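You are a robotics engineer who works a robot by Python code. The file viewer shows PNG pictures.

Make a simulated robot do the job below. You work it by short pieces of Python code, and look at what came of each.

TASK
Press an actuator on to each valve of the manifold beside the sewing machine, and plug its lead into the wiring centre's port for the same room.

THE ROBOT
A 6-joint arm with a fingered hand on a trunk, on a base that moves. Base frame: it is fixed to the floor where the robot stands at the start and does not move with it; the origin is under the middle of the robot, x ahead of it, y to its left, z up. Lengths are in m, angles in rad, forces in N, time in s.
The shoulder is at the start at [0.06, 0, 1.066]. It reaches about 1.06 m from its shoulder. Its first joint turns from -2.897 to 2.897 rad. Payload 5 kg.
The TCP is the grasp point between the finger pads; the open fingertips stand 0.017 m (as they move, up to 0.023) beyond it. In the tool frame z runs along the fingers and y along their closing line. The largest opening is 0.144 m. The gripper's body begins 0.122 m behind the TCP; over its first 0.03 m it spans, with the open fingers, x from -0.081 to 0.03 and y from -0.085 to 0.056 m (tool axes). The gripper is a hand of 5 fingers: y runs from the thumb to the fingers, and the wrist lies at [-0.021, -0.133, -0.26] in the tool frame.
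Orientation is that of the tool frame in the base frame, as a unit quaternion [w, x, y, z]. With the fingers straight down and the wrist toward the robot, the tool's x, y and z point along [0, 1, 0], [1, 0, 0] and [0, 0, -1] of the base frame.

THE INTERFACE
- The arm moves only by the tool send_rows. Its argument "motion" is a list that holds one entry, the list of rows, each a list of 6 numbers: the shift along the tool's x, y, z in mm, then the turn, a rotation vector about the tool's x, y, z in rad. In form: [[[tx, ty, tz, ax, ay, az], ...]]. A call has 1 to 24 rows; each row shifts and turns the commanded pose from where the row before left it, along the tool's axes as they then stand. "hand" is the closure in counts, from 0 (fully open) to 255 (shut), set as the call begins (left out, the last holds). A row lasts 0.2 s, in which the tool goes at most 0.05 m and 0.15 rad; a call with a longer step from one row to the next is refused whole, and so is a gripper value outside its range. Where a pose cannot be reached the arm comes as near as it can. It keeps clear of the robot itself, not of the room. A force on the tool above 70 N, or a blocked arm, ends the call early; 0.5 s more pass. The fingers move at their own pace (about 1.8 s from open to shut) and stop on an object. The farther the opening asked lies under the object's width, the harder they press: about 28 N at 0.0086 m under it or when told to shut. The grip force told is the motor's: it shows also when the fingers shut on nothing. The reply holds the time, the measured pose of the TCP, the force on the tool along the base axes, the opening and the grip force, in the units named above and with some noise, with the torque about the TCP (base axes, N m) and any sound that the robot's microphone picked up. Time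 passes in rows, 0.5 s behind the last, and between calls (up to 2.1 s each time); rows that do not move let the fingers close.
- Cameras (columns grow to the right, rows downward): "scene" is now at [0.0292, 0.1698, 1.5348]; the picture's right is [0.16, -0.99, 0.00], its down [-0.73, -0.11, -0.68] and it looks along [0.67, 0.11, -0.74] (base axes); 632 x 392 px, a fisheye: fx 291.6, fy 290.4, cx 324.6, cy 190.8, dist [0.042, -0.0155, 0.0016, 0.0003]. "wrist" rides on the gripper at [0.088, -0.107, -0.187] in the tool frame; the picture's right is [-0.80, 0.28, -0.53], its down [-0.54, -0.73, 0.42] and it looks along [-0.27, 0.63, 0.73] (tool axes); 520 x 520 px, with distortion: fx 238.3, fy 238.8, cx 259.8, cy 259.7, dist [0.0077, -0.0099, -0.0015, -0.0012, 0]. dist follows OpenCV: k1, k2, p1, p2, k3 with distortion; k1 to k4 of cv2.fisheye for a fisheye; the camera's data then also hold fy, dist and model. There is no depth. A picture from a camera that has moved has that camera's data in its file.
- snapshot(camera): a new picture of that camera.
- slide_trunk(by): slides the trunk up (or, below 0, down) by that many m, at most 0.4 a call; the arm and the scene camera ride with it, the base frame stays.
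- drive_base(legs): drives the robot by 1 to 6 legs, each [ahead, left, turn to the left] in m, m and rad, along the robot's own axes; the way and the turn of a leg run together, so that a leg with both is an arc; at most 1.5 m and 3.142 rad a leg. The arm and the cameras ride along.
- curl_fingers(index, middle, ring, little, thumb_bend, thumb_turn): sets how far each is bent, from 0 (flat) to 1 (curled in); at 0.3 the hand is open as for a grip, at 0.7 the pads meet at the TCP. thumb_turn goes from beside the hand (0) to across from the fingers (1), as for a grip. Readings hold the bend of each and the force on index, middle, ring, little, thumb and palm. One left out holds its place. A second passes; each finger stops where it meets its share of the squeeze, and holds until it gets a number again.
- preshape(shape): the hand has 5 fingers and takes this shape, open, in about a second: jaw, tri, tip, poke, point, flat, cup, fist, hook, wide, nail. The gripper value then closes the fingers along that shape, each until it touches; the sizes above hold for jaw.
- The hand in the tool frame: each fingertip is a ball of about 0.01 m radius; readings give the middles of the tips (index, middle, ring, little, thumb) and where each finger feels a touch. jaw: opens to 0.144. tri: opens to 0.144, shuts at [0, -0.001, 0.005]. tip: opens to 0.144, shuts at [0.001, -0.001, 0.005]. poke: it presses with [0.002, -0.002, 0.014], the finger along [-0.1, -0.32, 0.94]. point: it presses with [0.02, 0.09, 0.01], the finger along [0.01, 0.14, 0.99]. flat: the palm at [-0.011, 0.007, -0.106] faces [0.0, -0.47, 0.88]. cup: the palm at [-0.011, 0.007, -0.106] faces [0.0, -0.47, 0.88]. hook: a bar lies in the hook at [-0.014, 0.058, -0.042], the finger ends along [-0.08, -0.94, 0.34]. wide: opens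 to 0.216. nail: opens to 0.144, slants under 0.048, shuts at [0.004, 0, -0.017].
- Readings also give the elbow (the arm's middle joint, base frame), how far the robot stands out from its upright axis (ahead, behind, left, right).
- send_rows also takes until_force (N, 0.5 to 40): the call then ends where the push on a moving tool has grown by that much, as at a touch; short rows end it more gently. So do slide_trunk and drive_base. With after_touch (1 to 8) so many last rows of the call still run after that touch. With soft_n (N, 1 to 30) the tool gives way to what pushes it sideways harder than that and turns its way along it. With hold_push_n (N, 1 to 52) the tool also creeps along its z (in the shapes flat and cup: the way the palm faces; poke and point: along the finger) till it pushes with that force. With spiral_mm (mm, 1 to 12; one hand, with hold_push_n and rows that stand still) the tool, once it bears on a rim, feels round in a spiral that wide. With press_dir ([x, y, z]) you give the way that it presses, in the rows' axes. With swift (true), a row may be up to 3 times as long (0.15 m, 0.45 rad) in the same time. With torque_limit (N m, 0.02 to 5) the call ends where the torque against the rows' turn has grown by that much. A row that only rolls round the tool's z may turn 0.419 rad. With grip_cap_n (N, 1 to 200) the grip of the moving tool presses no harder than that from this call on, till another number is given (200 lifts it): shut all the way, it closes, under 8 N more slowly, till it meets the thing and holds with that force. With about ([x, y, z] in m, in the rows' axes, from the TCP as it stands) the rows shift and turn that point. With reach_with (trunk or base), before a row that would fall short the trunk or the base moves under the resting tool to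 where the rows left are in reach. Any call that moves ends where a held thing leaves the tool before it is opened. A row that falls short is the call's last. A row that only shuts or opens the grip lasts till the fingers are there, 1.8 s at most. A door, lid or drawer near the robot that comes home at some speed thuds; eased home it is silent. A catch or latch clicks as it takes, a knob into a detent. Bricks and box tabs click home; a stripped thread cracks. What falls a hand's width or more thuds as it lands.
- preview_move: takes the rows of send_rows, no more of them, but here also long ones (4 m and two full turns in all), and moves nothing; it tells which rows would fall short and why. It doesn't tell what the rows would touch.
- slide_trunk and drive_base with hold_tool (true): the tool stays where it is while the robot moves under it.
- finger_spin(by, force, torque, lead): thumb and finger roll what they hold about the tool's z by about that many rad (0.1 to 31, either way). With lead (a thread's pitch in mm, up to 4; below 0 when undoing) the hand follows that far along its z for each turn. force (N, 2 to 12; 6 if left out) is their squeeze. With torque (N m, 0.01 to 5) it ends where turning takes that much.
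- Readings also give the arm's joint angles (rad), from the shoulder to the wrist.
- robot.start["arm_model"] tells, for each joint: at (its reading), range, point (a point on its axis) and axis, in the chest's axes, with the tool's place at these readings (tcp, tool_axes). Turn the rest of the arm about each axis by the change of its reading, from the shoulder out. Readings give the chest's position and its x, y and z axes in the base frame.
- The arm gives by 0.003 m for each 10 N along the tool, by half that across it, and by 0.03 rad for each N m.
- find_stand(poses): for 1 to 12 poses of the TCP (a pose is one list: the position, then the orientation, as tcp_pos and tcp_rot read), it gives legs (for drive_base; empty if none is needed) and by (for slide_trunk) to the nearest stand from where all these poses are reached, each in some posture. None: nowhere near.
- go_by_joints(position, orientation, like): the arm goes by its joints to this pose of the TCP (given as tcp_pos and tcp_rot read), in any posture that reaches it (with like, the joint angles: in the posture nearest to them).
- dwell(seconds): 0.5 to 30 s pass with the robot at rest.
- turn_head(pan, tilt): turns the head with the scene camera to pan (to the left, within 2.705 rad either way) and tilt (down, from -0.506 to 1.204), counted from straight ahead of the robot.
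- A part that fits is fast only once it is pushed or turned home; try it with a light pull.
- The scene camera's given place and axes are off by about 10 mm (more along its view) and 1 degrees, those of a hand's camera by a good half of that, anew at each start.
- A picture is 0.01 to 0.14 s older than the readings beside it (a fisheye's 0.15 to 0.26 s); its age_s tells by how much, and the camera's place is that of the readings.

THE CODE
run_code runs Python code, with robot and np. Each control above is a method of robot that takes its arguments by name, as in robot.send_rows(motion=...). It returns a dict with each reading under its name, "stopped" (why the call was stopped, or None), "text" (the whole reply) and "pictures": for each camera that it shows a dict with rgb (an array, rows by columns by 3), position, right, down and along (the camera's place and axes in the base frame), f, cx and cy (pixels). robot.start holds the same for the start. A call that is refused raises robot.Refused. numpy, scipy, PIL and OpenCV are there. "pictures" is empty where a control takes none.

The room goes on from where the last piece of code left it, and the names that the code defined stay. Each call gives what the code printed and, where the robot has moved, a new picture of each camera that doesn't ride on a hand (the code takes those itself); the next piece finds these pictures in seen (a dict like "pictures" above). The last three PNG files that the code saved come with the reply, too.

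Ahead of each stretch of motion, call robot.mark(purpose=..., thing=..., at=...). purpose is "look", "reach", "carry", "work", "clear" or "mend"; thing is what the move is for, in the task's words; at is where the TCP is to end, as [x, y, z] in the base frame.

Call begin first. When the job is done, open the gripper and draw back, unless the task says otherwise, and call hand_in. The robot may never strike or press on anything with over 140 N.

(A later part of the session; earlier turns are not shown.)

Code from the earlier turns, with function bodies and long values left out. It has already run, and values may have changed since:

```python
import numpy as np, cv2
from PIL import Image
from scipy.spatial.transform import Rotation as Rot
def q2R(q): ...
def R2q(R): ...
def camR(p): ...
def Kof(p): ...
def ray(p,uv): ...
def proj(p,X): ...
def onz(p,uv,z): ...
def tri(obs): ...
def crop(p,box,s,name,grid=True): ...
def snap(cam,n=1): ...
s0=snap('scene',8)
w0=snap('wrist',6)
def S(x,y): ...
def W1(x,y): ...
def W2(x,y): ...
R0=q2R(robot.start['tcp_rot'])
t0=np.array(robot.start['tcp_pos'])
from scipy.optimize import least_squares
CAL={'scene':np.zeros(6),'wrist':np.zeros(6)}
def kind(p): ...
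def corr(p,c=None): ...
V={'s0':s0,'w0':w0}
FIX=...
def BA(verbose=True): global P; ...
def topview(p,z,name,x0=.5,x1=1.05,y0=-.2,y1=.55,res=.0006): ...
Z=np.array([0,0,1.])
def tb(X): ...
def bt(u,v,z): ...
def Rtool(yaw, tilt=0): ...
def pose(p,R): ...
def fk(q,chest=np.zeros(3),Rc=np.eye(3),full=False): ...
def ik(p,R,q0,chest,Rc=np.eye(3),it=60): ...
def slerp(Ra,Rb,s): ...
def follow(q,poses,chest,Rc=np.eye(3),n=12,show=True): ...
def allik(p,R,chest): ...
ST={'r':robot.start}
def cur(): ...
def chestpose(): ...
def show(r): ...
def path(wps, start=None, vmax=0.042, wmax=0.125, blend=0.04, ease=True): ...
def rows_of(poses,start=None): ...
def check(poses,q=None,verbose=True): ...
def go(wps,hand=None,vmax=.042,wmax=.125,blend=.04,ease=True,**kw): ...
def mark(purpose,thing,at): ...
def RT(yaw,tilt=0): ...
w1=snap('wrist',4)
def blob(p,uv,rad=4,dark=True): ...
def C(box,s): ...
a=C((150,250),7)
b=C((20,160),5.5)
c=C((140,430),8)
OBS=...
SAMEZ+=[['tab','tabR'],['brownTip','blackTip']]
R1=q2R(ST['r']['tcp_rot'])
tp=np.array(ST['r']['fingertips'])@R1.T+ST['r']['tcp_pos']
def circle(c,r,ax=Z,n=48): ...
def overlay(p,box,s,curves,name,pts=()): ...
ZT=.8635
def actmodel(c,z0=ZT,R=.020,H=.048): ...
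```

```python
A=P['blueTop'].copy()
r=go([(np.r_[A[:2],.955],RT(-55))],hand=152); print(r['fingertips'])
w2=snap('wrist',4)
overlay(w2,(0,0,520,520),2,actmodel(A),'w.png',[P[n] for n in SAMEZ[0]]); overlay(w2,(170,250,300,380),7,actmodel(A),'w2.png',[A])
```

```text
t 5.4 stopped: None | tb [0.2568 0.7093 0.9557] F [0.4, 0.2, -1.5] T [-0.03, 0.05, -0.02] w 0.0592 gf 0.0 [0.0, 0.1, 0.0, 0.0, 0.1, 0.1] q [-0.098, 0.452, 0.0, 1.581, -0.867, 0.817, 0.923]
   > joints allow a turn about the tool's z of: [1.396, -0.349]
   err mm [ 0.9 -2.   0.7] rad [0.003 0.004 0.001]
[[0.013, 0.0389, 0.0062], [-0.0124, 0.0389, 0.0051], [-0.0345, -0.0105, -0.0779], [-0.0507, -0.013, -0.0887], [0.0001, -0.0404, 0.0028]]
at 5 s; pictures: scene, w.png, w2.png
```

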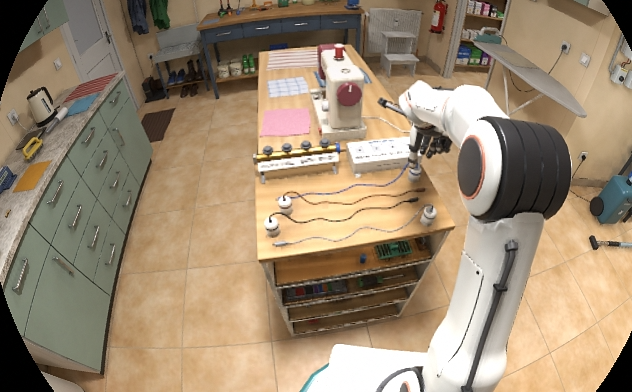

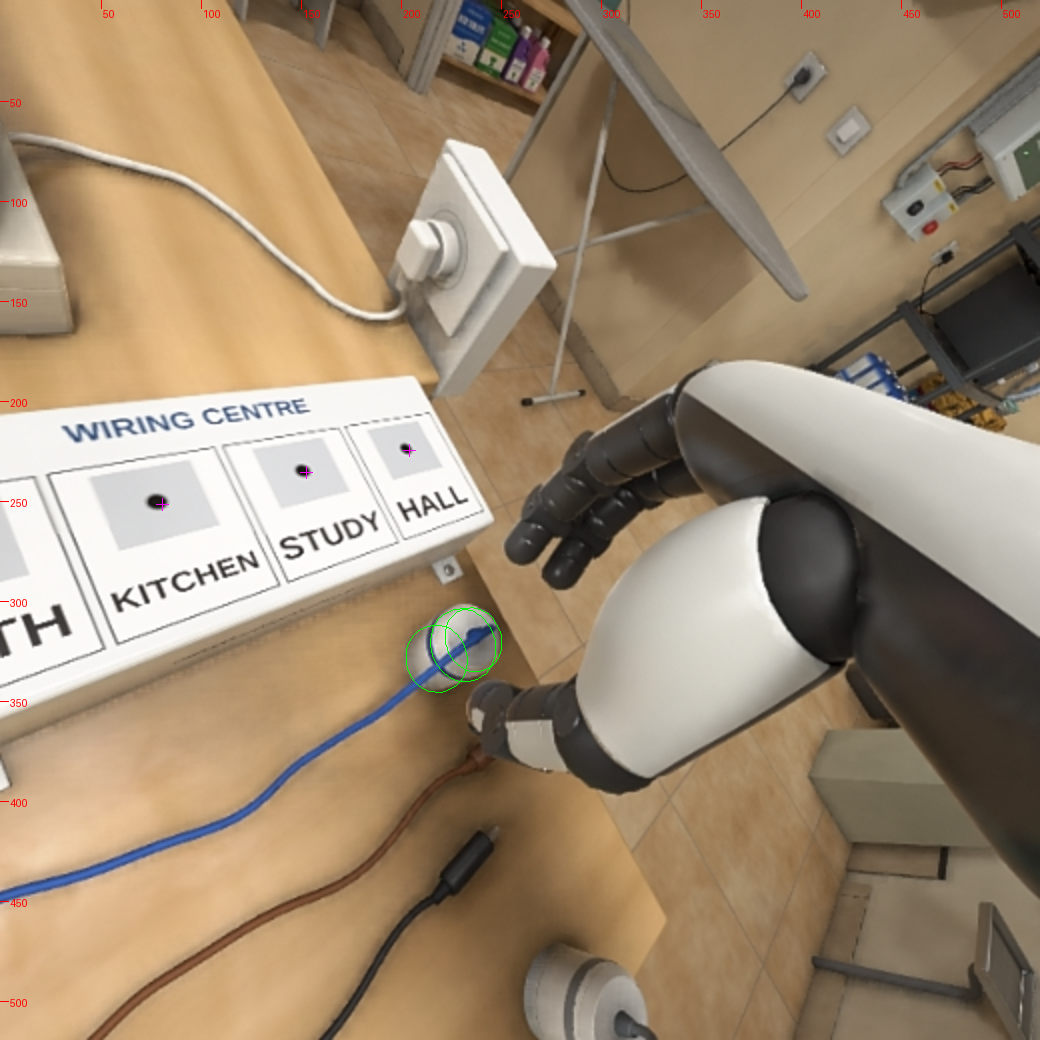

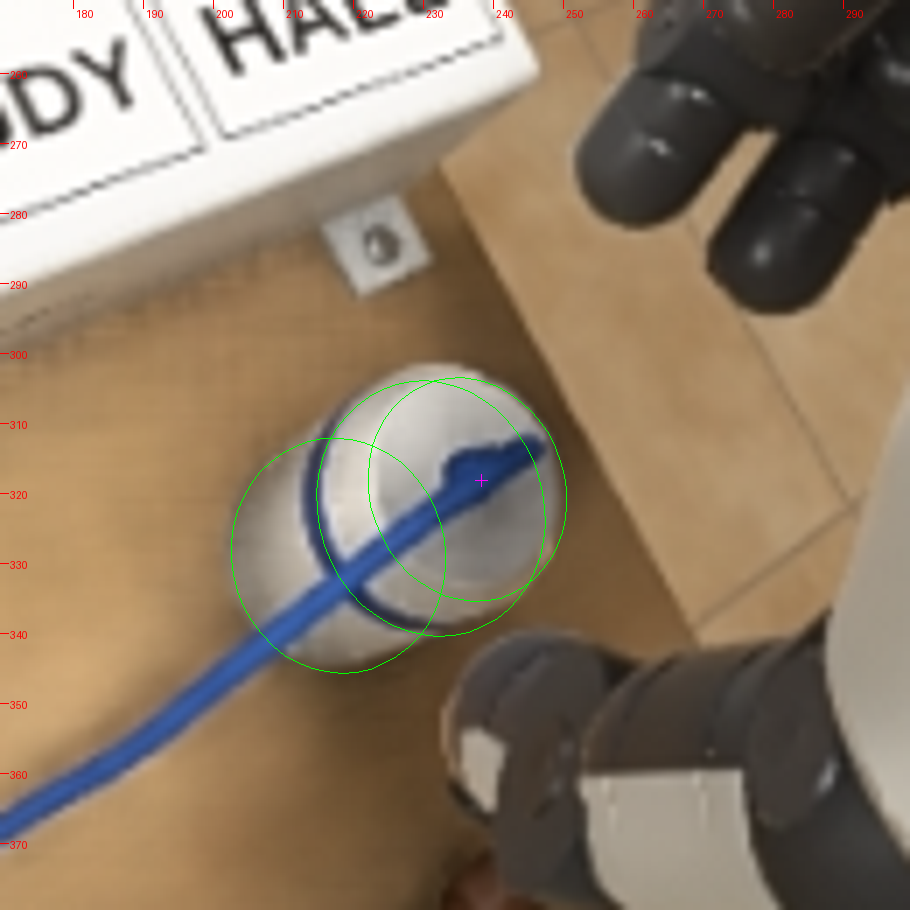

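```python
V['w2']=w2
for n,uv in zip(['pKIT','pSTUDY','pHALL'],[(78,250.5),(151,235),(202,224)]):
    OBS.append((n,'w2',tuple(blob(w2,uv,8)),.25))
a=C((170,250),7)
OBS+=[('blueTop','w2',a(470,473),.8),('tabR','w2',a(380,245),.5),('boxFR','w2',a(541,70),1),('tablecorner','w2',(333,459.5),1),('blackTip','w2',(248,412.5),1.2),('boxBR','w2',(207.5,187.5),1)]
r=ST['r'];tp=np.array(r['fingertips'])@q2R(r['tcp_rot']).T+r['tcp_pos']; print(proj(corr(w2),tp), a(636,168),a(770,255))
FIX+=[('w2',tp[0],a(636,168),1.2),('w2',tp[1],a(770,255),1.2)]
BA(False)
for n in P: print(n,tb(P[n]))
p,R=cur(); print(R.T@(w2['position']-p), (R.T@camR(w2)).round(4)); print(R0.T@(w0['position']-t0),(R0.T@camR(w0)).round(4))
```

```text
[[257.59421673 270.54397976]
 [277.03839828 282.68241672]
 [353.28469183 312.16527909]
 [382.08183253 322.43633273]
 [244.96409583 348.27887322]] (260.3571428571429, 273.5) (279.5, 285.92857142857144)
cost 11.865272745277988 188
{'scene': array([-0.0027, -0.0065, -0.0086,  0.0009, -0.0162,  0.0001]), 'wrist': array([-0.0031,  0.002 ,  0.0082,  0.0014,  0.0017,  0.0008])} [0.0053 0.0044 0.0038 0.0046 0.0055 0.0055 0.0012 0.0012 0.0028 0.0038
 0.003  0.0042]
[('w0', 'fix', array([0.5, 1.6])), ('w2', 'fix', array([-1.5, -0.9]))]
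blackRear [0.2015 0.6192 0.8589]
blackTip [0.2398 0.6171 0.866 ]
blueTop [0.2561 0.7137 0.9112]
boxBL [0.0576 0.8768 0.9124]
boxBR [0.3066 0.8753 0.9125]
boxFL [0.0578 0.7679 0.9124]
boxFR [0.3061 0.7678 0.9124]
brownTip [0.2808 0.652  0.8659]
greyTop [0.2298 0.5328 0.9112]
pBATH [0.0919 0.8258 0.9157]
pHALL [0.2717 0.8252 0.9157]
pKIT [0.1519 0.8255 0.9157]
pSTUDY [0.2119 0.8254 0.9156]
pink [-0.0573  1.0291  0.8624]
tab [0.0713 0.7588 0.863 ]
tabR [0.2913 0.7584 0.863 ]
tablecorner [0.3149 0.4978 0.8583]
v4 [-0.0278  0.8334  0.9663]
[ 0.08618357 -0.10833939 -0.18791194] [[-0.7966 -0.5409 -0.27  ]
 [ 0.2814 -0.7271  0.6262]
 [-0.535   0.4229  0.7314]]
[ 0.0885 -0.1061 -0.1873] [[-0.7963 -0.5424 -0.268 ]
 [ 0.2835 -0.7259  0.6267]
 [-0.5344  0.423   0.7317]]
at 5 s; pictures: none, as the robot has not moved
```

```python
LOG=[(t0,R0,w0),(np.array(bt(.2438,.6773,1.0486)),R1,w1),(p,R,w2)]
for pp,RR,w in LOG: print((RR.T@(w['position']-pp)).round(4), Rot.from_matrix(RR.T@camR(w)).as_rotvec().round(4))
MR=Rot.from_matrix([RR.T@camR(w) for pp,RR,w in LOG]).mean().as_matrix(); Mt=np.array([.088,-.107,-.187])
def toolof(w):
    R=camR(w)@MR.T; return np.array(w['position'])-R@Mt,R
for (pp,RR,w),cmd in zip(LOG,[t0,bt(.245,.675,1.05),np.r_[A[:2],.955]]):
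    a_,b_=toolof(w); print((a_-cmd).round(4),(pp-cmd).round(4))
c_,Rc_=chestpose(); print(fk(np.array(ST['r']['joint angles']),c_,Rc_)[0],p,toolof(w2)[0],c_)
```

```text
[ 0.0885 -0.1061 -0.1873] [-0.6123  0.801   2.4828]
[ 0.0856 -0.1083 -0.1867] [-0.6106  0.8012  2.4804]
[ 0.0862 -0.1083 -0.1879] [-0.6144  0.8008  2.4846]
[0.0009 0.0005 0.0003] [0. 0. 0.]
[ 0.0004 -0.     -0.0017] [ 0.0018  0.0019 -0.0014]
[-0.0016 -0.0029  0.0017] [ 0.0009 -0.002   0.0007]
[ 0.75393309 -0.00269986  0.95851999] [ 0.7544 -0.0027  0.9557] [ 0.75190913 -0.00360089  0.95668372] [1.9000e-03 4.0000e-04 1.0663e+00]
at 5 s; pictures: none, as the robot has not moved
```

```python
def show(r):
    ST['r']=r; w=robot.snapshot(camera='wrist')['pictures']['wrist']; ST['w']=w
    LOG.append((np.array(r['tcp_pos']),q2R(r['tcp_rot']),{k:v for k,v in w.items() if k!='rgb'})); p,R=cur()
    print('t',r['t'],'stopped:',r['stopped'],'| tb',tb(p),'F',r['wrist_force'],'T',r['torque'],'w',r['width'],'gf',r['finger_force'],r['finger forces'],'q',np.round(r['joint angles'],2))
    known=('t:','tcp_','wrist_force','torque:','width','finger_force','shape','bend','finger forces','fingertips','joint angles','elbow','trunk travel','robot x','stands out','chest','head pan','joints allow')
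    for l in r['text'].split('\n'):
        if not l.startswith(known): print('   >',l)
    return r
ST['w']=w2
def cur(): return toolof(ST['w'])
def tipsw(r=None):
    r=r or ST['r']; p,R=cur(); return np.array(r['fingertips'])@R.T+p
FIX=[f for f in FIX if f[0]!='w2']; tp=tipsw()
FIX+=[('w2',tp[0],a(636,168),1.2),('w2',tp[1],a(770,255),1.2)]
BA(False); print(tb(P['blueTop']),tb(P['pKIT']),tb(P['tabR']))
A=P['blueTop'].copy(); ZT=P['tabR'][2]-.002
G=np.r_[A[:2],ZT+.033]
mark('reach','actuator with the blue lead',G)
r=go([(G,RT(-55))],vmax=.025)
w3=snap('wrist',3)
overlay(w3,(190,230,320,380),6,actmodel(A,ZT),'w2.png',[A]+list(tipsw()))
```

```text
cost 8.439299170418009 188
{'scene': array([-0.0031, -0.0068, -0.0082,  0.0002, -0.0151, -0.0001]), 'wrist': array([-0.0021,  0.0027,  0.0077,  0.0006,  0.0005,  0.0006])} [0.0053 0.0044 0.0037 0.0046 0.0055 0.0055 0.0011 0.0012 0.0027 0.0038
 0.003  0.0042]
[]
[0.256  0.7121 0.9121] [0.152  0.8238 0.9164] [0.2911 0.7567 0.8639]
t 6.8 stopped: None | tb [0.2574 0.7101 0.8966] F [0.1, -0.8, -0.6] T [0.0, 0.0, 0.0] w 0.0592 gf 0.0 [0.0, 0.0, 0.0, 0.0, 0.1, 0.0] q [-0.1   0.53  0.    1.62 -0.94  0.71  1.08]
   err mm [-1.5 -2.   1.7] rad [-0.001  0.005  0.002]
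at 7 s; pictures: scene, w2.png
```

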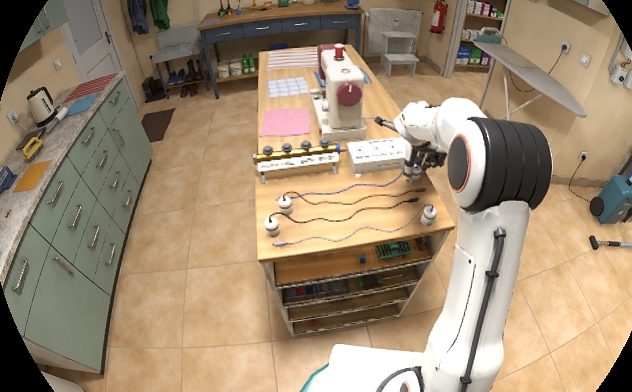

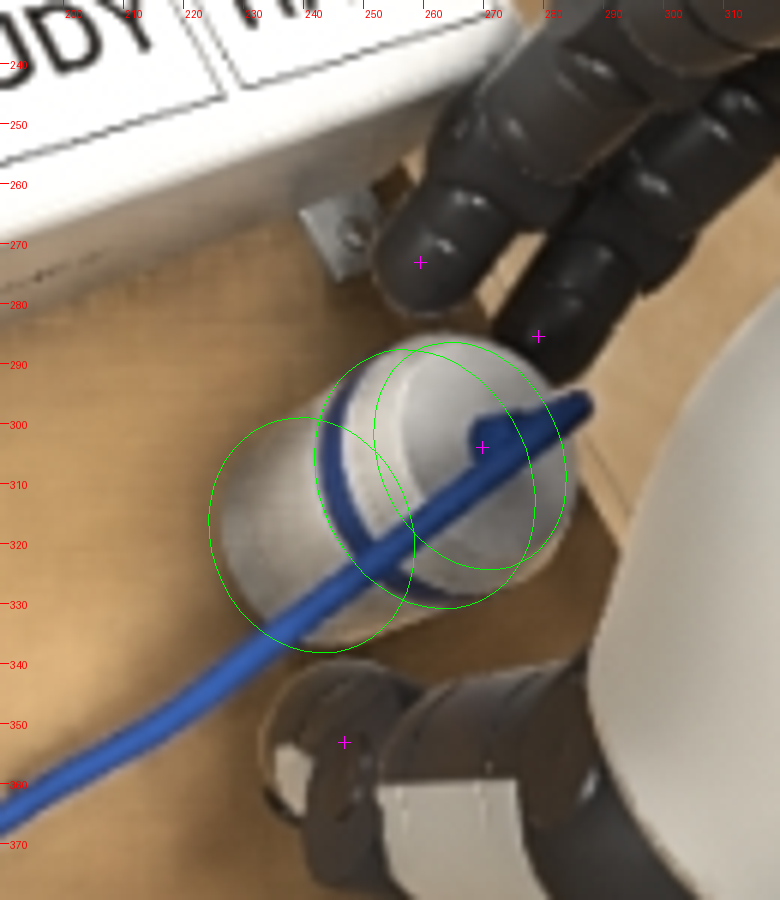

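```python
p,R=cur()
rows=rows_of([(np.r_[A[:2],p[2]],R)])+[[0]*6]*3
r=show(robot.send_rows(motion=[rows],hand=255)); print(r['fingertips'],r['bend'])
w4=snap('wrist',3)
overlay(w4,(190,230,320,380),6,actmodel(A,ZT),'w2.png',[A]+list(tipsw()))
print(r['tcp_pos'],cur()[0],A)
```

```text
t 8.1 stopped: None | tb [0.2545 0.7125 0.8971] F [0.6, 0.4, 0.7] T [0.0, -0.02, -0.04] w 0.0301 gf 14.9 [1.2, 0.9, 0.1, 0.0, 1.7, 0.0] q [-0.1   0.54  0.    1.61 -0.94  0.72  1.08]
   > mean force: [0.25, 0.11, 0.06]
   > touch: [[0.008, 0.0158, 0.0058], [-0.01, 0.017, 0.006], -, -, [0.0015, -0.0197, 0.005]]
[[0.0129, 0.0235, 0.0052], [-0.0131, 0.0256, 0.0066], [-0.0345, -0.0105, -0.0779], [-0.0507, -0.013, -0.0887], [0.0015, -0.0288, 0.0051]] [0.62, 0.61, 0.95, 0.96, 0.61, 1.0]
[0.7586, -0.0002, 0.896] [7.56578425e-01 5.63725493e-04 8.97074953e-01] [ 0.75673786 -0.00100722  0.91213427]
at 8 s; pictures: scene, w2.png
```

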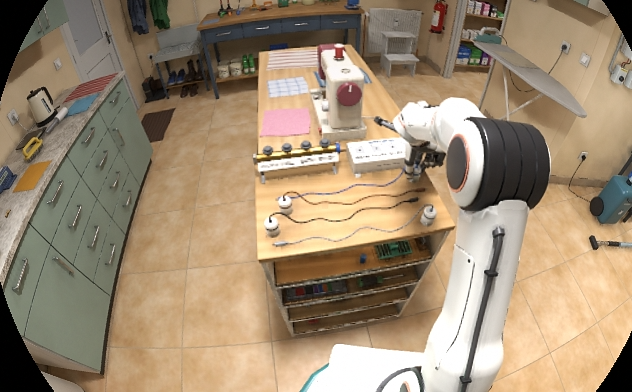

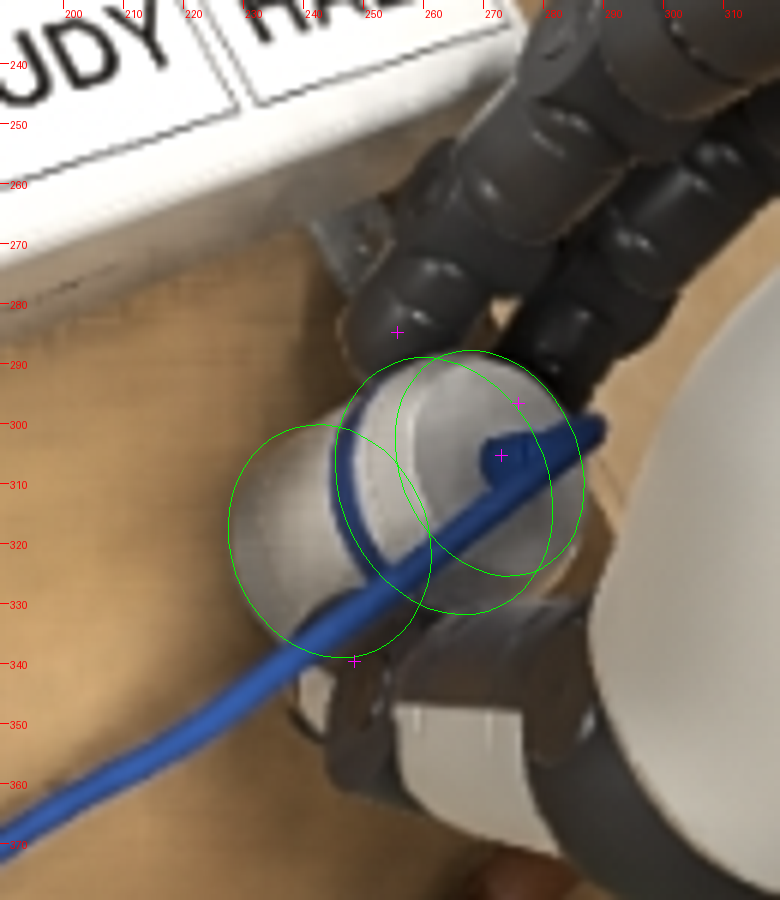

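```python
for pp,RR,w in LOG:
    a_,b_=toolof(w); print(((pp-a_)*1000).round(1), Rot.from_matrix(RR@b_.T).as_rotvec().round(4))
print(r['text'])
V['w3']=w3;V['w4']=w4
for v in('w3','w4'):
    for n in ['pKIT','pSTUDY','pHALL']:
        uv=proj(corr(V[v]),P[n])
        if uv.min()>12:
            b=blob(V[v],uv,9); print(v,n,(b-uv).round(1)); OBS.append((n,v,tuple(b),.25))
q=corr(s0)
VAL=[onz(q,uv,P['v4'][2]) for uv in (S(167,172),S(281,155),S(395,142),S(508,128))]; print(tb(VAL))
```

```text
[-0.9 -0.5 -0.3] [-0.0002 -0.0001  0.0001]
[1.3 1.9 0.3] [-0.0003 -0.0001 -0.0026]
[ 2.5  0.9 -1. ] [ 0.0005 -0.0001  0.0025]
[ 1.5  1.6 -2.1] [ 0.0006 -0.0001 -0.0008]
[ 2.  -0.8 -1.1] [ 0.0022 -0.0001 -0.0004]
t: 8.1
tcp_pos: [0.7586, -0.0002, 0.896]
tcp_rot: [-0.001, 0.888, 0.46, -0.001]
wrist_force: [0.6, 0.4, 0.7]
mean force: [0.25, 0.11, 0.06]
torque: [0.0, -0.02, -0.04]
width: 0.0301
finger_force: 14.9
shape: tri
bend: [0.62, 0.61, 0.95, 0.96, 0.61, 1.0]
finger forces: [1.2, 0.9, 0.1, 0.0, 1.7, 0.0]
fingertips: [[0.0129, 0.0235, 0.0052], [-0.0131, 0.0256, 0.0066], [-0.0345, -0.0105, -0.0779], [-0.0507, -0.013, -0.0887], [0.0015, -0.0288, 0.0051]]
touch: [[0.008, 0.0158, 0.0058], [-0.01, 0.017, 0.006], -, -, [0.0015, -0.0197, 0.005]]
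joint angles: [-0.105, 0.538, 0.0, 1.613, -0.941, 0.716, 1.079]
elbow: [0.2725, 0.0224, 1.3509]
joints allow a turn about the tool's z of: [1.396, -0.349]
trunk travel left (down, up): [-0.475, 0.115]
robot x, y, heading: [0.0029, 0.0012, -0.002]
stands out: [0.824, 0.319, 0.319, 0.319]
chest position: [0.0018, 0.0004, 1.0663]
chest axes: [[1.0, 0.0, -0.0014], [0.0, 1.0, -0.0005], [0.0014, 0.0005, 1.0]]
head pan, tilt: [0.155, 0.826]
w3 pKIT [ 3.2 -1.4]
w3 pSTUDY [ 2.4 -1.1]
w3 pHALL [ 1.8 -0.8]
w4 pKIT [ 1.  -0.5]
w4 pSTUDY [ 1.  -0.4]
w4 pHALL [ 0.8 -0.4]
[[-0.2121  0.8285  0.9672]
 [-0.1505  0.83    0.9672]
 [-0.0891  0.8287  0.9672]
 [-0.0274  0.829   0.9672]]
at 8 s; pictures: none, as the robot has not moved
```

```python
wps=[(bt(.25,.708,.97),RT(-55)),(bt(.10,.70,1.04),RT(-15)),(bt(-.08,.75,1.055),RT(30)),(bt(-.148,.815,1.04),RT(50))]
check(path(wps,vmax=.035))
mark('carry','actuator with the blue lead to the second valve',bt(-.15,.829,.99))
r=go(wps,vmax=.035); print(r['fingertips'])
w5=snap('wrist',4); s5=snap('scene',4)
overlay(w5,(0,0,520,520),2,[],'w.png',VAL); crop(s5,(240,100,470,270),5,'a.png')
```

```text
rows 19 ik err 0.0001 jump 0.17 [-0.42  0.78  0.    0.85  0.16  1.27 -1.3 ]
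t 12.5 stopped: None | tb [-0.1486  0.816   1.0366] F [0.6, -0.4, -0.9] T [0.0, -0.02, -0.01] w 0.0261 gf 28.3 [13.2, 14.8, 0.0, 0.0, 27.7, 0.0] q [-0.42  0.79  0.    0.85  0.16  1.26 -1.29]
   > touch: [[0.0107, 0.0155, 0.0064], [-0.0092, 0.0184, 0.0067], -, -, [0.0008, -0.0195, 0.0035]]
   err mm [ 0.7  0.9 -3.4] rad [-0.003  0.    -0.003]
[[0.0139, 0.0223, 0.0059], [-0.0117, 0.024, 0.0059], [-0.0359, -0.0057, -0.0934], [-0.0526, -0.0086, -0.1003], [0.0001, -0.0271, 0.0032]]
at 13 s; pictures: scene, w.png, a.png
```

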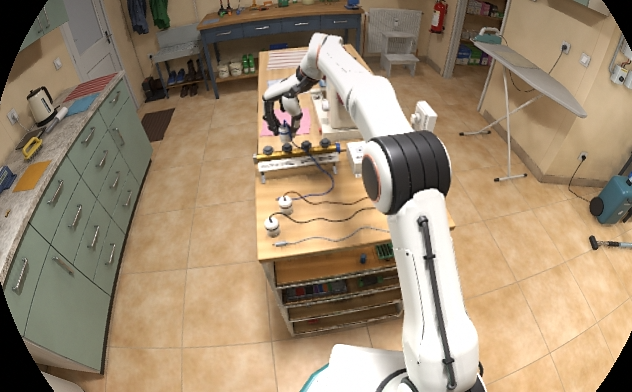

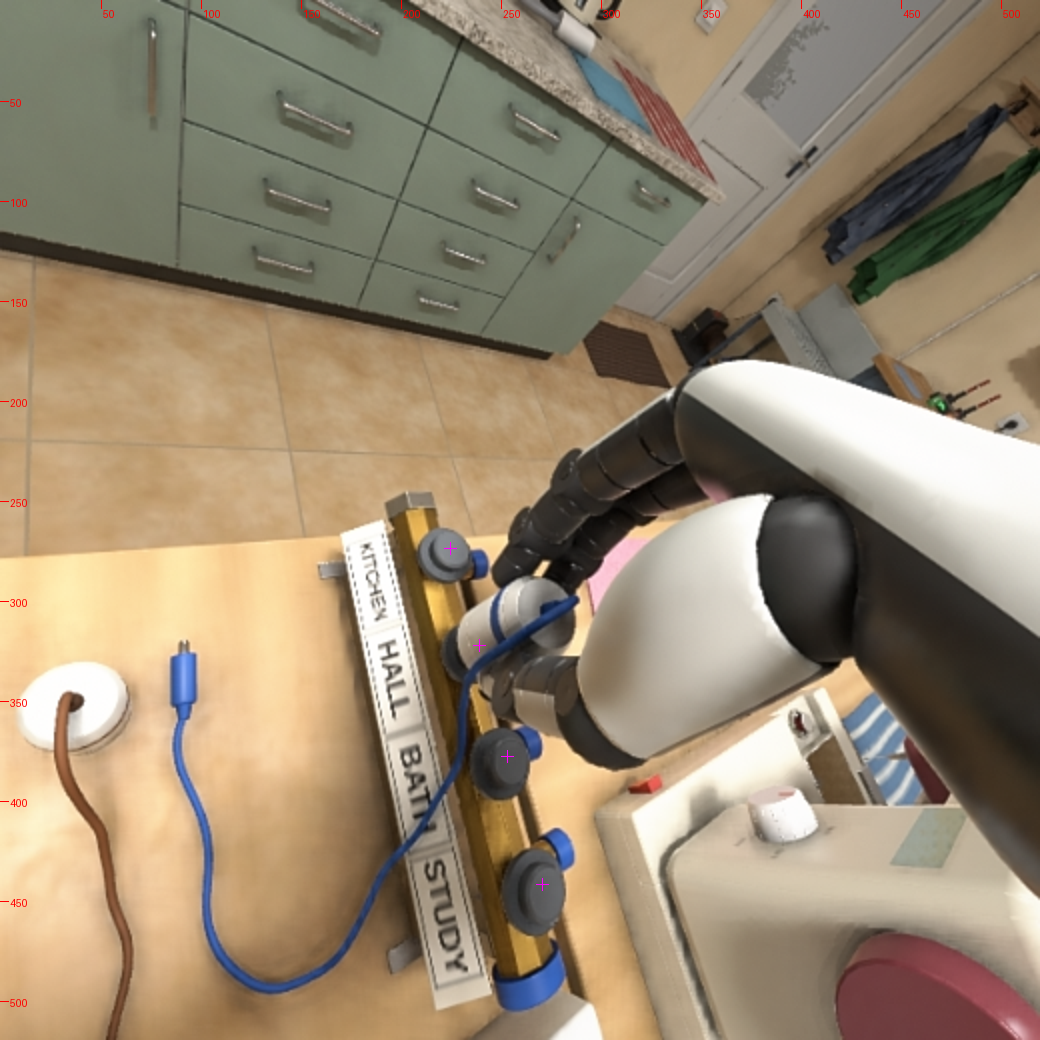

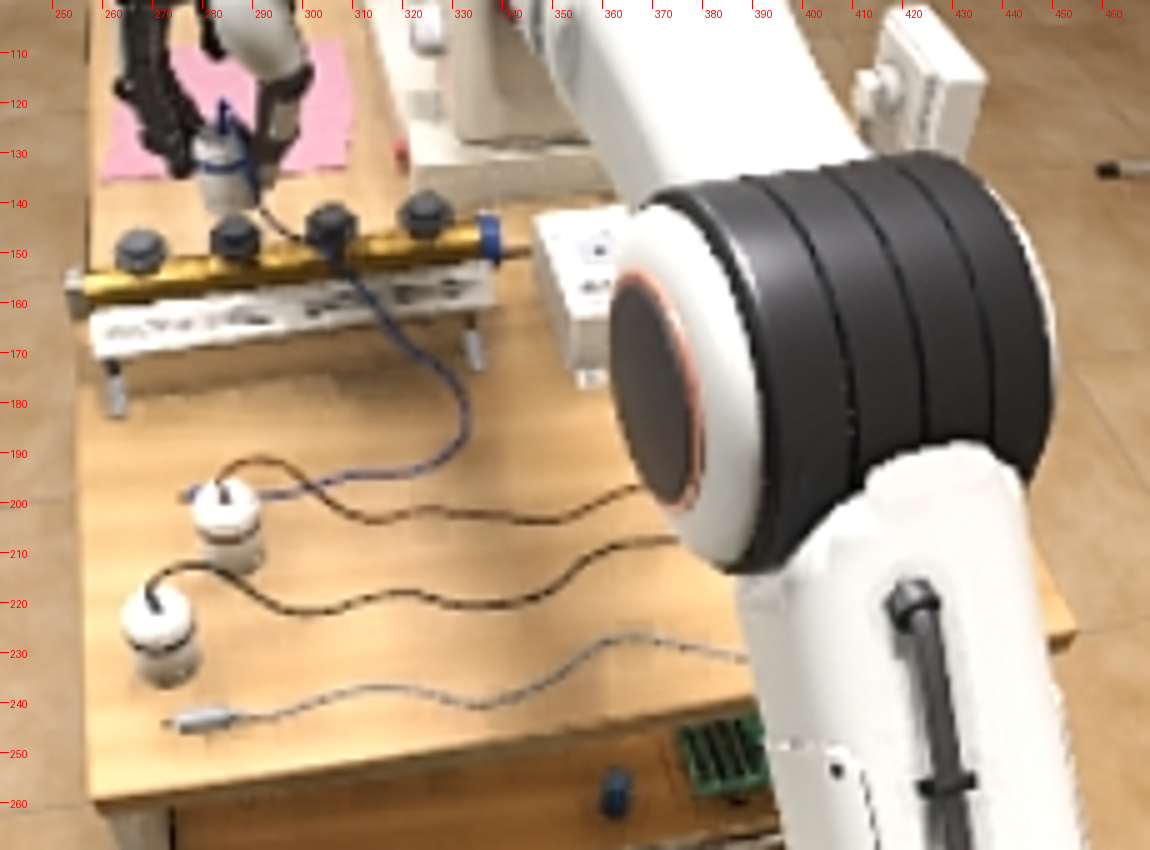

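```python
p,R=cur()
def inhand(p,R,c=(0,-.002),zb=.035,Rr=.0195,H=.048):
    b=p+R@np.array([c[0],c[1],zb]); ax=-R[:,2]
    return [circle(b,Rr,ax),circle(b+ax*(H-.012),Rr,ax),circle(b+ax*H,Rr-.003,ax)]
overlay(w5,(190,245,310,365),8,inhand(p,R),'w.png',VAL); overlay(w5,(210,350,310,480),8,[],'w2.png',VAL); crop(w5,(0,270,180,400),6,'a.png')
```

```text
at 13 s; pictures: w.png, w2.png, a.png
```

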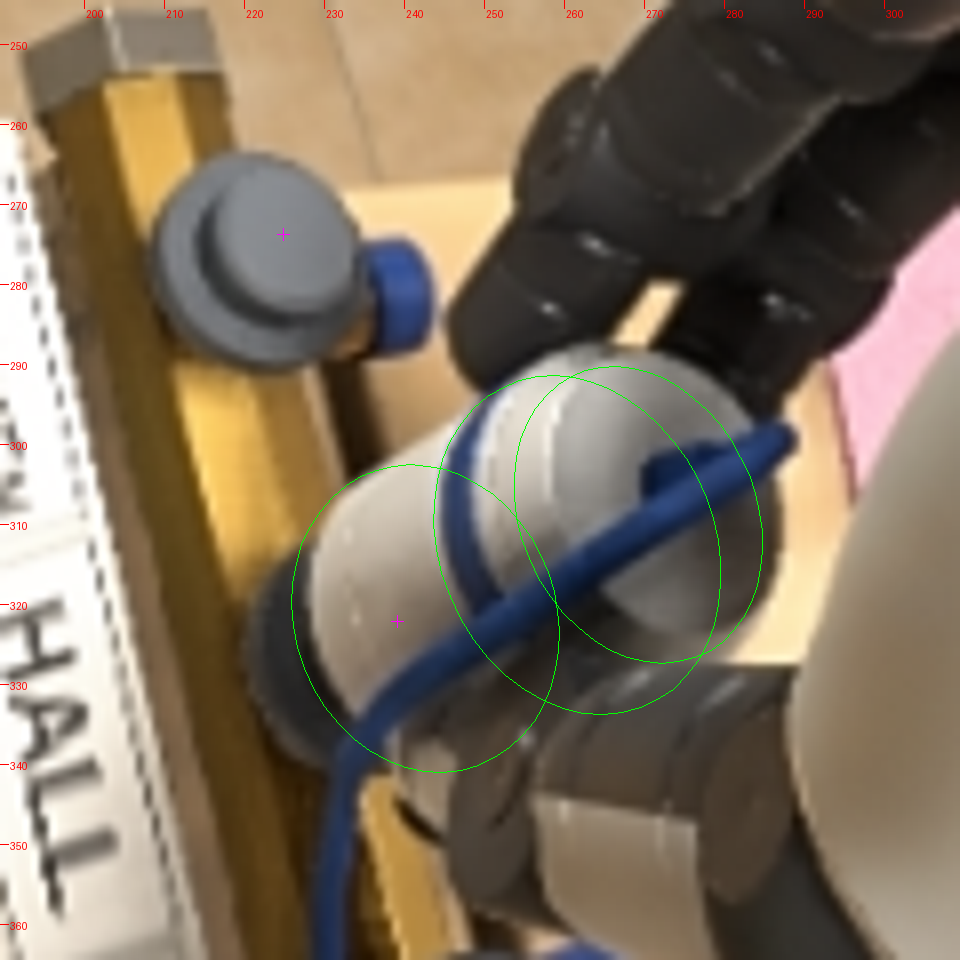

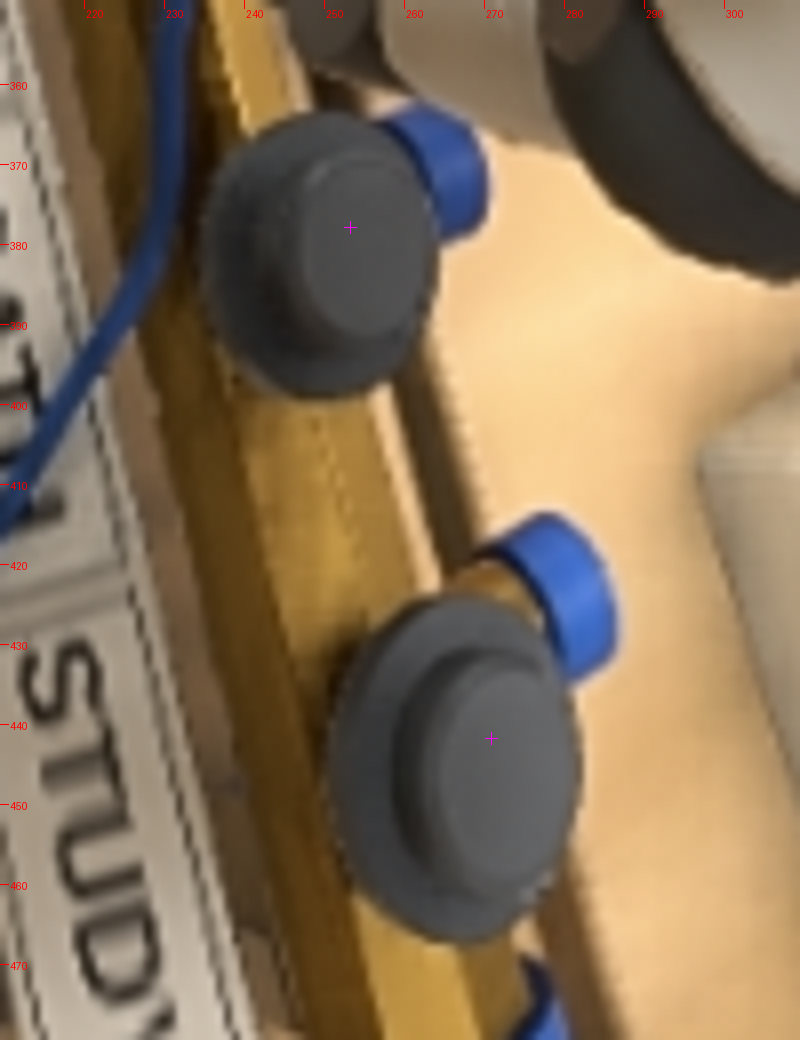

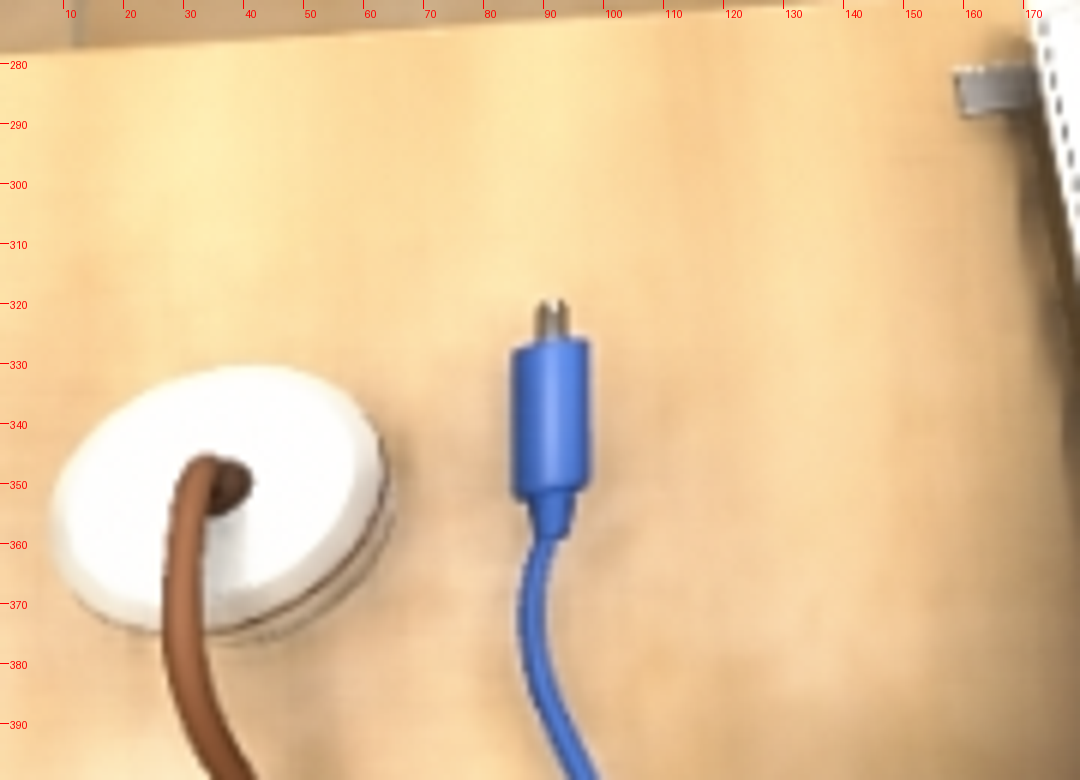

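```python
import inspect
V['w5']=w5
a=C((190,245),8);b=C((210,350),8);c=C((0,270),6);s13=C((250,130),13)
OBS=[o for o in OBS if not(o[0]=='v4' and o[1]=='s0')]
OBS+=[('v1','w5',a(287,230),.5),('v3','w5',b(365,247),.5),('v4','w5',b(495,776),.5),('v1','s0',s13(232,238),.6),('v3','s0',s13(725,174),.6),('v4','s0',s13(971,141),.6),
 ('brownTop','w5',c(222,487),.8),('brownTop','s0',S(266,478),.7),('stripFR','s0',(338.3,161),.8),('stripFR','w0',W1(300,472),.8),('stripFR','w5',(218,504.5),1),
 ('sewTopFL','s0',S(494,78),1),('sewTopFL','w0',W1(441,145),1),('sewTopFL','w1',(30.5,117),1.2),('sewTopFL','w5',(297,406),1.5)]
SAMEZ+=[['v1','v3','v4']]; SAMEZ[2].append('brownTop')
def BA(verbose=True):
    global P,DV
    names=sorted(n for n in set(o[0] for o in OBS) if sum(o[0]==n for o in OBS)>1); ix={n:i for i,n in enumerate(names)}
    X0=np.array([tri([(corr(V[o[1]]),o[2]) for o in OBS if o[0]==n])[0] for n in names])
    vs=list(V)
    byv={v:[o for o in OBS if o[1]==v and o[0] in ix] for v in vs}
    def res(x,det=False):
        c={'scene':x[:6],'wrist':x[6:12]}; dv=x[12:12+6*len(vs)].reshape(-1,6); X=x[12+6*len(vs):].reshape(-1,3); r=[];D=[]
        for j,v in enumerate(vs):
            q=corr(V[v],c[kind(V[v])]+dv[j]); os=byv[v]
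            if os:
                e=proj(q,X[[ix[o[0]] for o in os]]).reshape(-1,2)-np.array([o[2] for o in os])
                r.append((e/np.array([o[3] for o in os])[:,None]).ravel()); D+=[(v,o[0],ee.round(1)) for o,ee in zip(os,e)]
            for f in FIX:
                if f[0]==v:
                    e=proj(corr(V[v],c['wrist']) if kind(V[v])=='wrist' else q,f[1])-f[2]; r.append(e/f[3]); D.append((v,'fix',e.round(1)))
        r.append(x[:6]/np.array([.007,.007,.012,.012,.012,.012])); r.append(x[6:12]/np.array([.004,.004,.007,.007,.007,.007]))
        r.append((dv/np.array([.001]*3+[.002]*3)).ravel())
        for g in SAMEZ:
            z=X[[ix[n] for n in g if n in ix],2]
            if len(z)>1: r.append((z-z.mean())/.0004)
        return D if det else np.concatenate(r)
    x0=np.r_[CAL['scene'],CAL['wrist'],np.zeros(6*len(vs)),X0.ravel()]
    s=least_squares(res,x0,x_scale=.01,loss='soft_l1',f_scale=2)
    CAL['scene']=s.x[:6];CAL['wrist']=s.x[6:12]; DV=dict(zip(vs,s.x[12:12+6*len(vs)].reshape(-1,6)))
    X=s.x[12+6*len(vs):].reshape(-1,3); P={n:X[ix[n]] for n in names}
    C_=np.linalg.inv(s.jac.T@s.jac); sd=np.sqrt(np.diag(C_))
    print('cost',round(s.cost,1),len(s.fun)); print({k:v.round(4) for k,v in CAL.items()},sd[:12].round(4))
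    if verbose:
        for n in names: print(n,tb(P[n]),(sd[12+6*len(vs)+3*ix[n]:][:3]*1000).round(1))
        print({k:(v*1000).round(1) for k,v in DV.items()})
    print([d for d in res(s.x,True) if np.abs(d[2]).max()>1.2])
BA()
print(((LOG[-1][0]-cur()[0])*1000).round(1))
```

```text
cost 32.5 250
{'scene': array([-0.001 , -0.0083, -0.0056, -0.0014, -0.0148,  0.0001]), 'wrist': array([-0.0028,  0.0031,  0.0091,  0.0012,  0.0039, -0.0028])} [0.0049 0.0037 0.0026 0.0045 0.0055 0.0037 0.0011 0.001  0.0019 0.0036
 0.0034 0.0028]
blackRear [0.2033 0.6178 0.8595] [3.8 1.8 6.5]
blackTip [0.2414 0.6156 0.867 ] [1.2 1.5 2.5]
blueTop [0.2575 0.7119 0.9118] [1.3 1.4 2.2]
boxBL [0.0597 0.8732 0.9131] [2.3 1.8 2.6]
boxBR [0.3073 0.8726 0.9132] [2.5 1.7 2.6]
boxFL [0.06   0.7652 0.9131] [1.8 1.5 2.6]
boxFR [0.3071 0.7659 0.9131] [1.8 1.7 2.6]
brownTip [0.2822 0.6505 0.867 ] [1.6 1.6 2.5]
brownTop [-0.1754  0.6513  0.9118] [1.6 1.4 2.2]
greyTop [0.2316 0.5318 0.9118] [1.2 1.4 2.2]
pBATH [0.0938 0.8227 0.9164] [1.5 1.3 2.2]
pHALL [0.2726 0.8228 0.9164] [1.4 1.3 2.1]
pKIT [0.1535 0.8228 0.9164] [1.4 1.2 2.2]
pSTUDY [0.2131 0.8228 0.9163] [1.4 1.2 2.1]
pink [-0.0543  1.0236  0.8633] [5.9 4.7 6.2]
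sewTopFL [-0.011   0.9564  0.9054] [3.6 2.2 4.3]
stripFR [0.0134 0.7834 0.9143] [2.1 1.2 3.3]
tab [0.0736 0.7561 0.8641] [1.5 1.4 2.8]
tabR [0.2925 0.7563 0.8641] [1.5 1.6 2.7]
tablecorner [0.3163 0.4969 0.8601] [1.3 1.7 2.5]
v1 [-0.2119  0.8295  0.9683] [2.1 2.  3.1]
v3 [-0.0865  0.8305  0.9683] [2.4 1.2 3.1]
v4 [-0.0246  0.8287  0.9683] [2.4 1.1 3.1]
{'s0': array([-0. , -0.1, -0. , -0. , -0.4,  0. ]), 'w0': array([ 0. , -0. , -0. , -0.1, -0.1,  0.4]), 'w1': array([ 0. ,  0. , -0.1, -0.3,  0.2,  0. ]), 'w2': array([ 0.5, -0.3,  0.2,  0.8,  0.4, -0.3]), 'w3': array([-0.6,  0.5, -0.3, -0.2, -0.4, -0.3]), 'w4': array([ 0.2, -0.1,  0.3, -0. ,  0.2,  0.1]), 'w5': array([ 0.1, -0.1,  0.1,  0.1,  0.5, -0.2])}
[('w5', 'sewTopFL', array([17.6, -0.5]))]
[-0.1  3.  -0.6]
at 13 s; pictures: none, as the robot has not moved
```

```python
OBS=[o for o in OBS if not(o[0]=='sewTopFL' and o[1]=='w5')]
BA(False)
for n in('v1','v3','v4','pKIT','tab','brownTop'): print(n,tb(P[n]))
VAL=[P['v1'],(P['v1']+P['v3'])/2,P['v3'],P['v4']]
def valmodel(c): return [circle(c,.0115),circle(c-Z*.009,.0175)]
p,R=cur()
overlay(w5,(195,250,305,475),4.5,sum([valmodel(v) for v in VAL],[])+inhand(p,R,(0.0003,-.0012),.032),'w.png')
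print(tb(p),tb(LOG[-1][0]))
```

```text
cost 11.1 248
{'scene': array([-0.0005, -0.0073, -0.0057,  0.0002, -0.0158,  0.    ]), 'wrist': array([-0.0025,  0.0032,  0.0083,  0.0017,  0.0024, -0.001 ])} [0.0049 0.0037 0.0025 0.0044 0.0055 0.0037 0.0011 0.0011 0.0019 0.0036
 0.0034 0.0028]
[]
v1 [-0.2115  0.8282  0.9698]
v3 [-0.0867  0.8291  0.9698]
v4 [-0.0251  0.8273  0.9698]
pKIT [0.1529 0.8228 0.9173]
tab [0.0729 0.7563 0.8648]
brownTop [-0.1755  0.6505  0.9126]
[-0.1486  0.816   1.0366] [-0.1515  0.8169  1.036 ]
at 13 s; pictures: w.png
```

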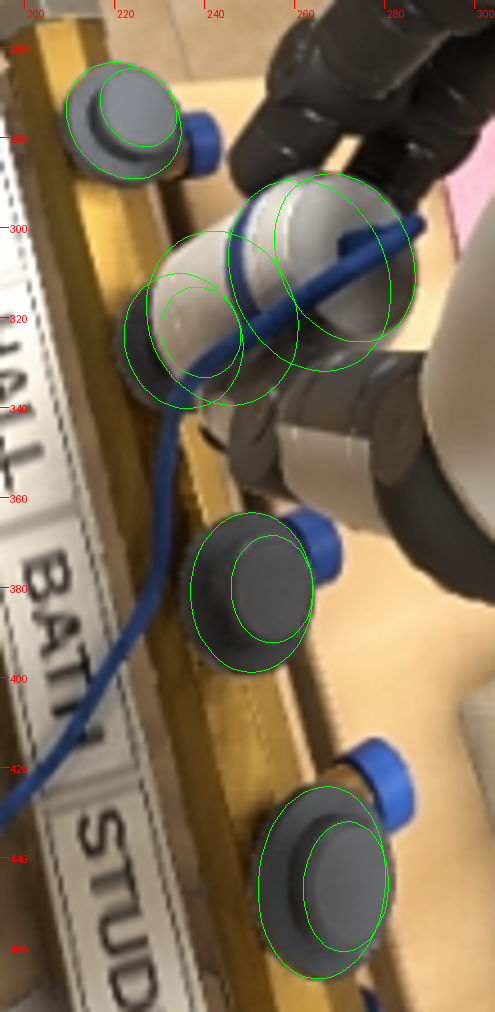

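```python
def over(valve,R,c,zb,gap): return valve+Z*gap-R@np.array([c[0],c[1],zb])
CH=(0.0003,-.0012);ZB=.032
Rv=RT(50); T=over(VAL[1],Rv,CH,ZB,.008)
r=go([(T+Z*.012,Rv),(T,Rv)],vmax=.02,blend=.012)
w6=snap('wrist',3); p,R=cur()
overlay(w6,(195,235,315,400),6,sum([valmodel(v) for v in VAL],[])+inhand(p,R,CH,ZB),'w.png')
print(tb(T),tb(LOG[-1][0]))
```

```text
t 13.5 stopped: None | tb [-0.1514  0.8319  1.0095] F [0.2, -0.3, -1.7] T [-0.03, 0.03, -0.03] w 0.0261 gf 27.3 [13.3, 14.8, 0.0, 0.0, 27.6, 0.0] q [-0.42  0.86  0.    0.8   0.17  1.24 -1.3 ]
   > touch: [[0.0102, 0.0161, 0.0057], [-0.0091, 0.0177, 0.0063], -, -, [0.0007, -0.0194, 0.0037]]
   err mm [ 1.6  2.3 -0.3] rad [-0.003 -0.004  0.006]
[-0.1498  0.8296  1.0098] [-0.1526  0.8301  1.0088]
at 14 s; pictures: scene, w.png
```

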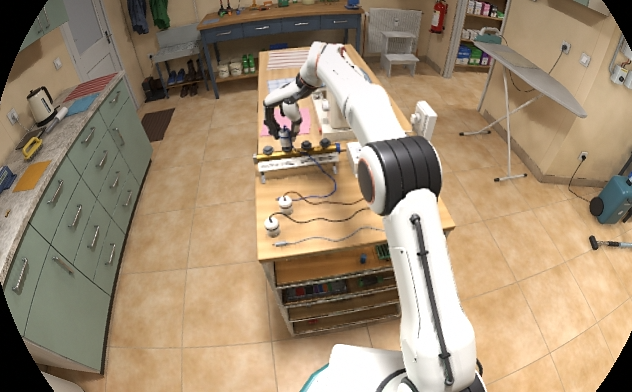

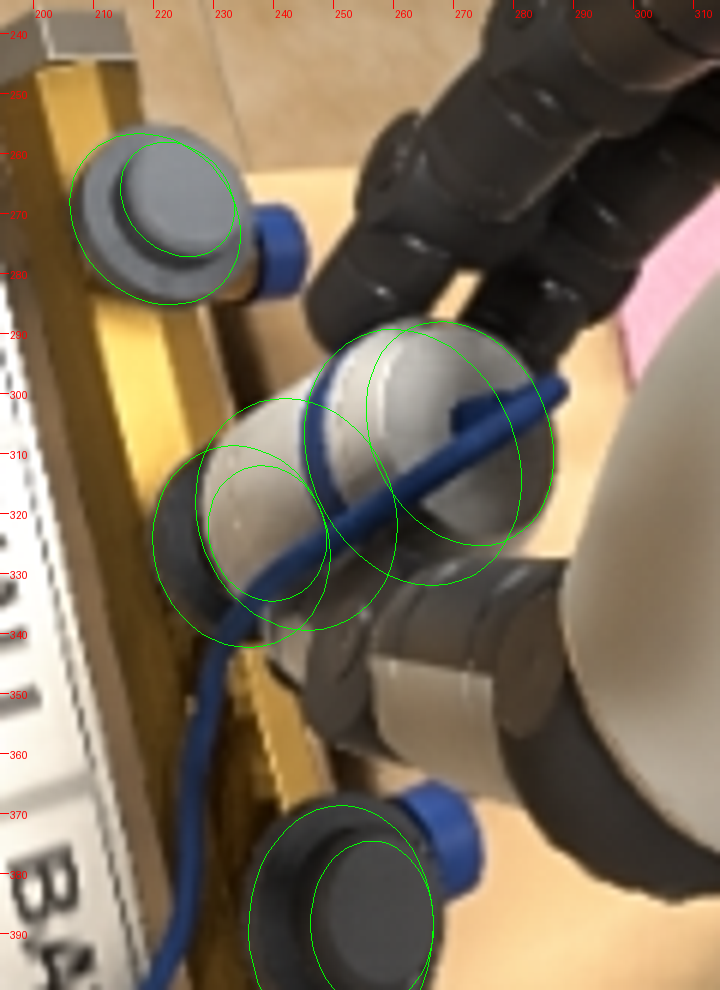

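```python
p,R=cur()
mark('work','press the blue actuator on to the HALL valve',p-Z*.018)
p1=p+bt(.0006,-.0014,-.004)
rows=rows_of([(p1-Z*.003*i,R) for i in range(8)])
r=show(robot.send_rows(motion=[rows],until_force=6)); print(r['fingertips'])
w7=snap('wrist',3); p,R=cur()
overlay(w7,(195,235,315,400),6,sum([valmodel(v) for v in VAL],[])+inhand(p,R,CH,ZB),'w.png')
```

```text
t 15.2 stopped: stopped in row 6: the force on the tool changed by as much as was asked; the commanded pose now lies on the row's line, as far along as the tool got | tb [-0.1517  0.8266  0.998 ] F [-3.7, 1.0, -1.1] T [0.1, -0.03, 0.03] w 0.0259 gf 27.3 [14.4, 14.0, 0.0, 0.0, 28.0, 0.0] q [-0.42  0.84  0.    0.85  0.2   1.2  -1.32]
   > touch: [[0.0099, 0.0162, 0.0063], [-0.0084, 0.0164, 0.0059], -, -, [0.0009, -0.0189, 0.004]]
   > heard: snap
   > stopped in row 6: the force on the tool changed by as much as was asked; the commanded pose now lies on the row's line, as far along as the tool got
[[0.0139, 0.0223, 0.0059], [-0.0117, 0.024, 0.0059], [-0.0359, -0.0057, -0.0934], [-0.0526, -0.0086, -0.1003], [0.0007, -0.0276, 0.0038]]
at 15 s; pictures: scene, w.png
```

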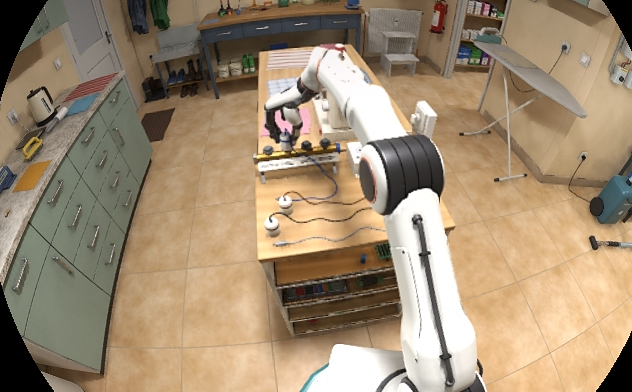

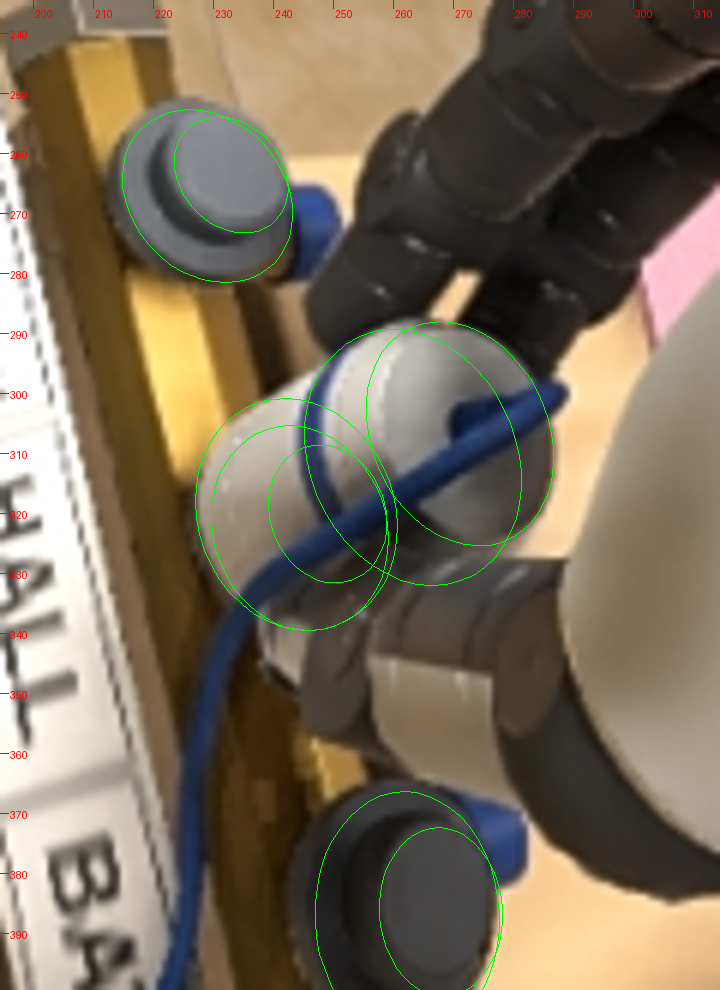

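```python
r=show(robot.send_rows(motion=[[[0,0,1.5,0,0,0]]*7],until_force=18))
z_home=cur()[0][2]
```

```text
t 16.8 stopped: None | tb [-0.1508  0.8277  0.9979] F [-8.2, 0.5, 15.6] T [0.01, 0.06, 0.08] w 0.0259 gf 27.2 [15.4, 14.0, 0.0, 0.0, 31.6, 0.0] q [-0.42  0.85  0.    0.85  0.21  1.2  -1.32]
   > touch: [[0.0095, 0.0161, 0.0055], [-0.0092, 0.0168, 0.0063], -, -, [0.001, -0.0186, 0.0043]]
at 17 s; pictures: scene
```

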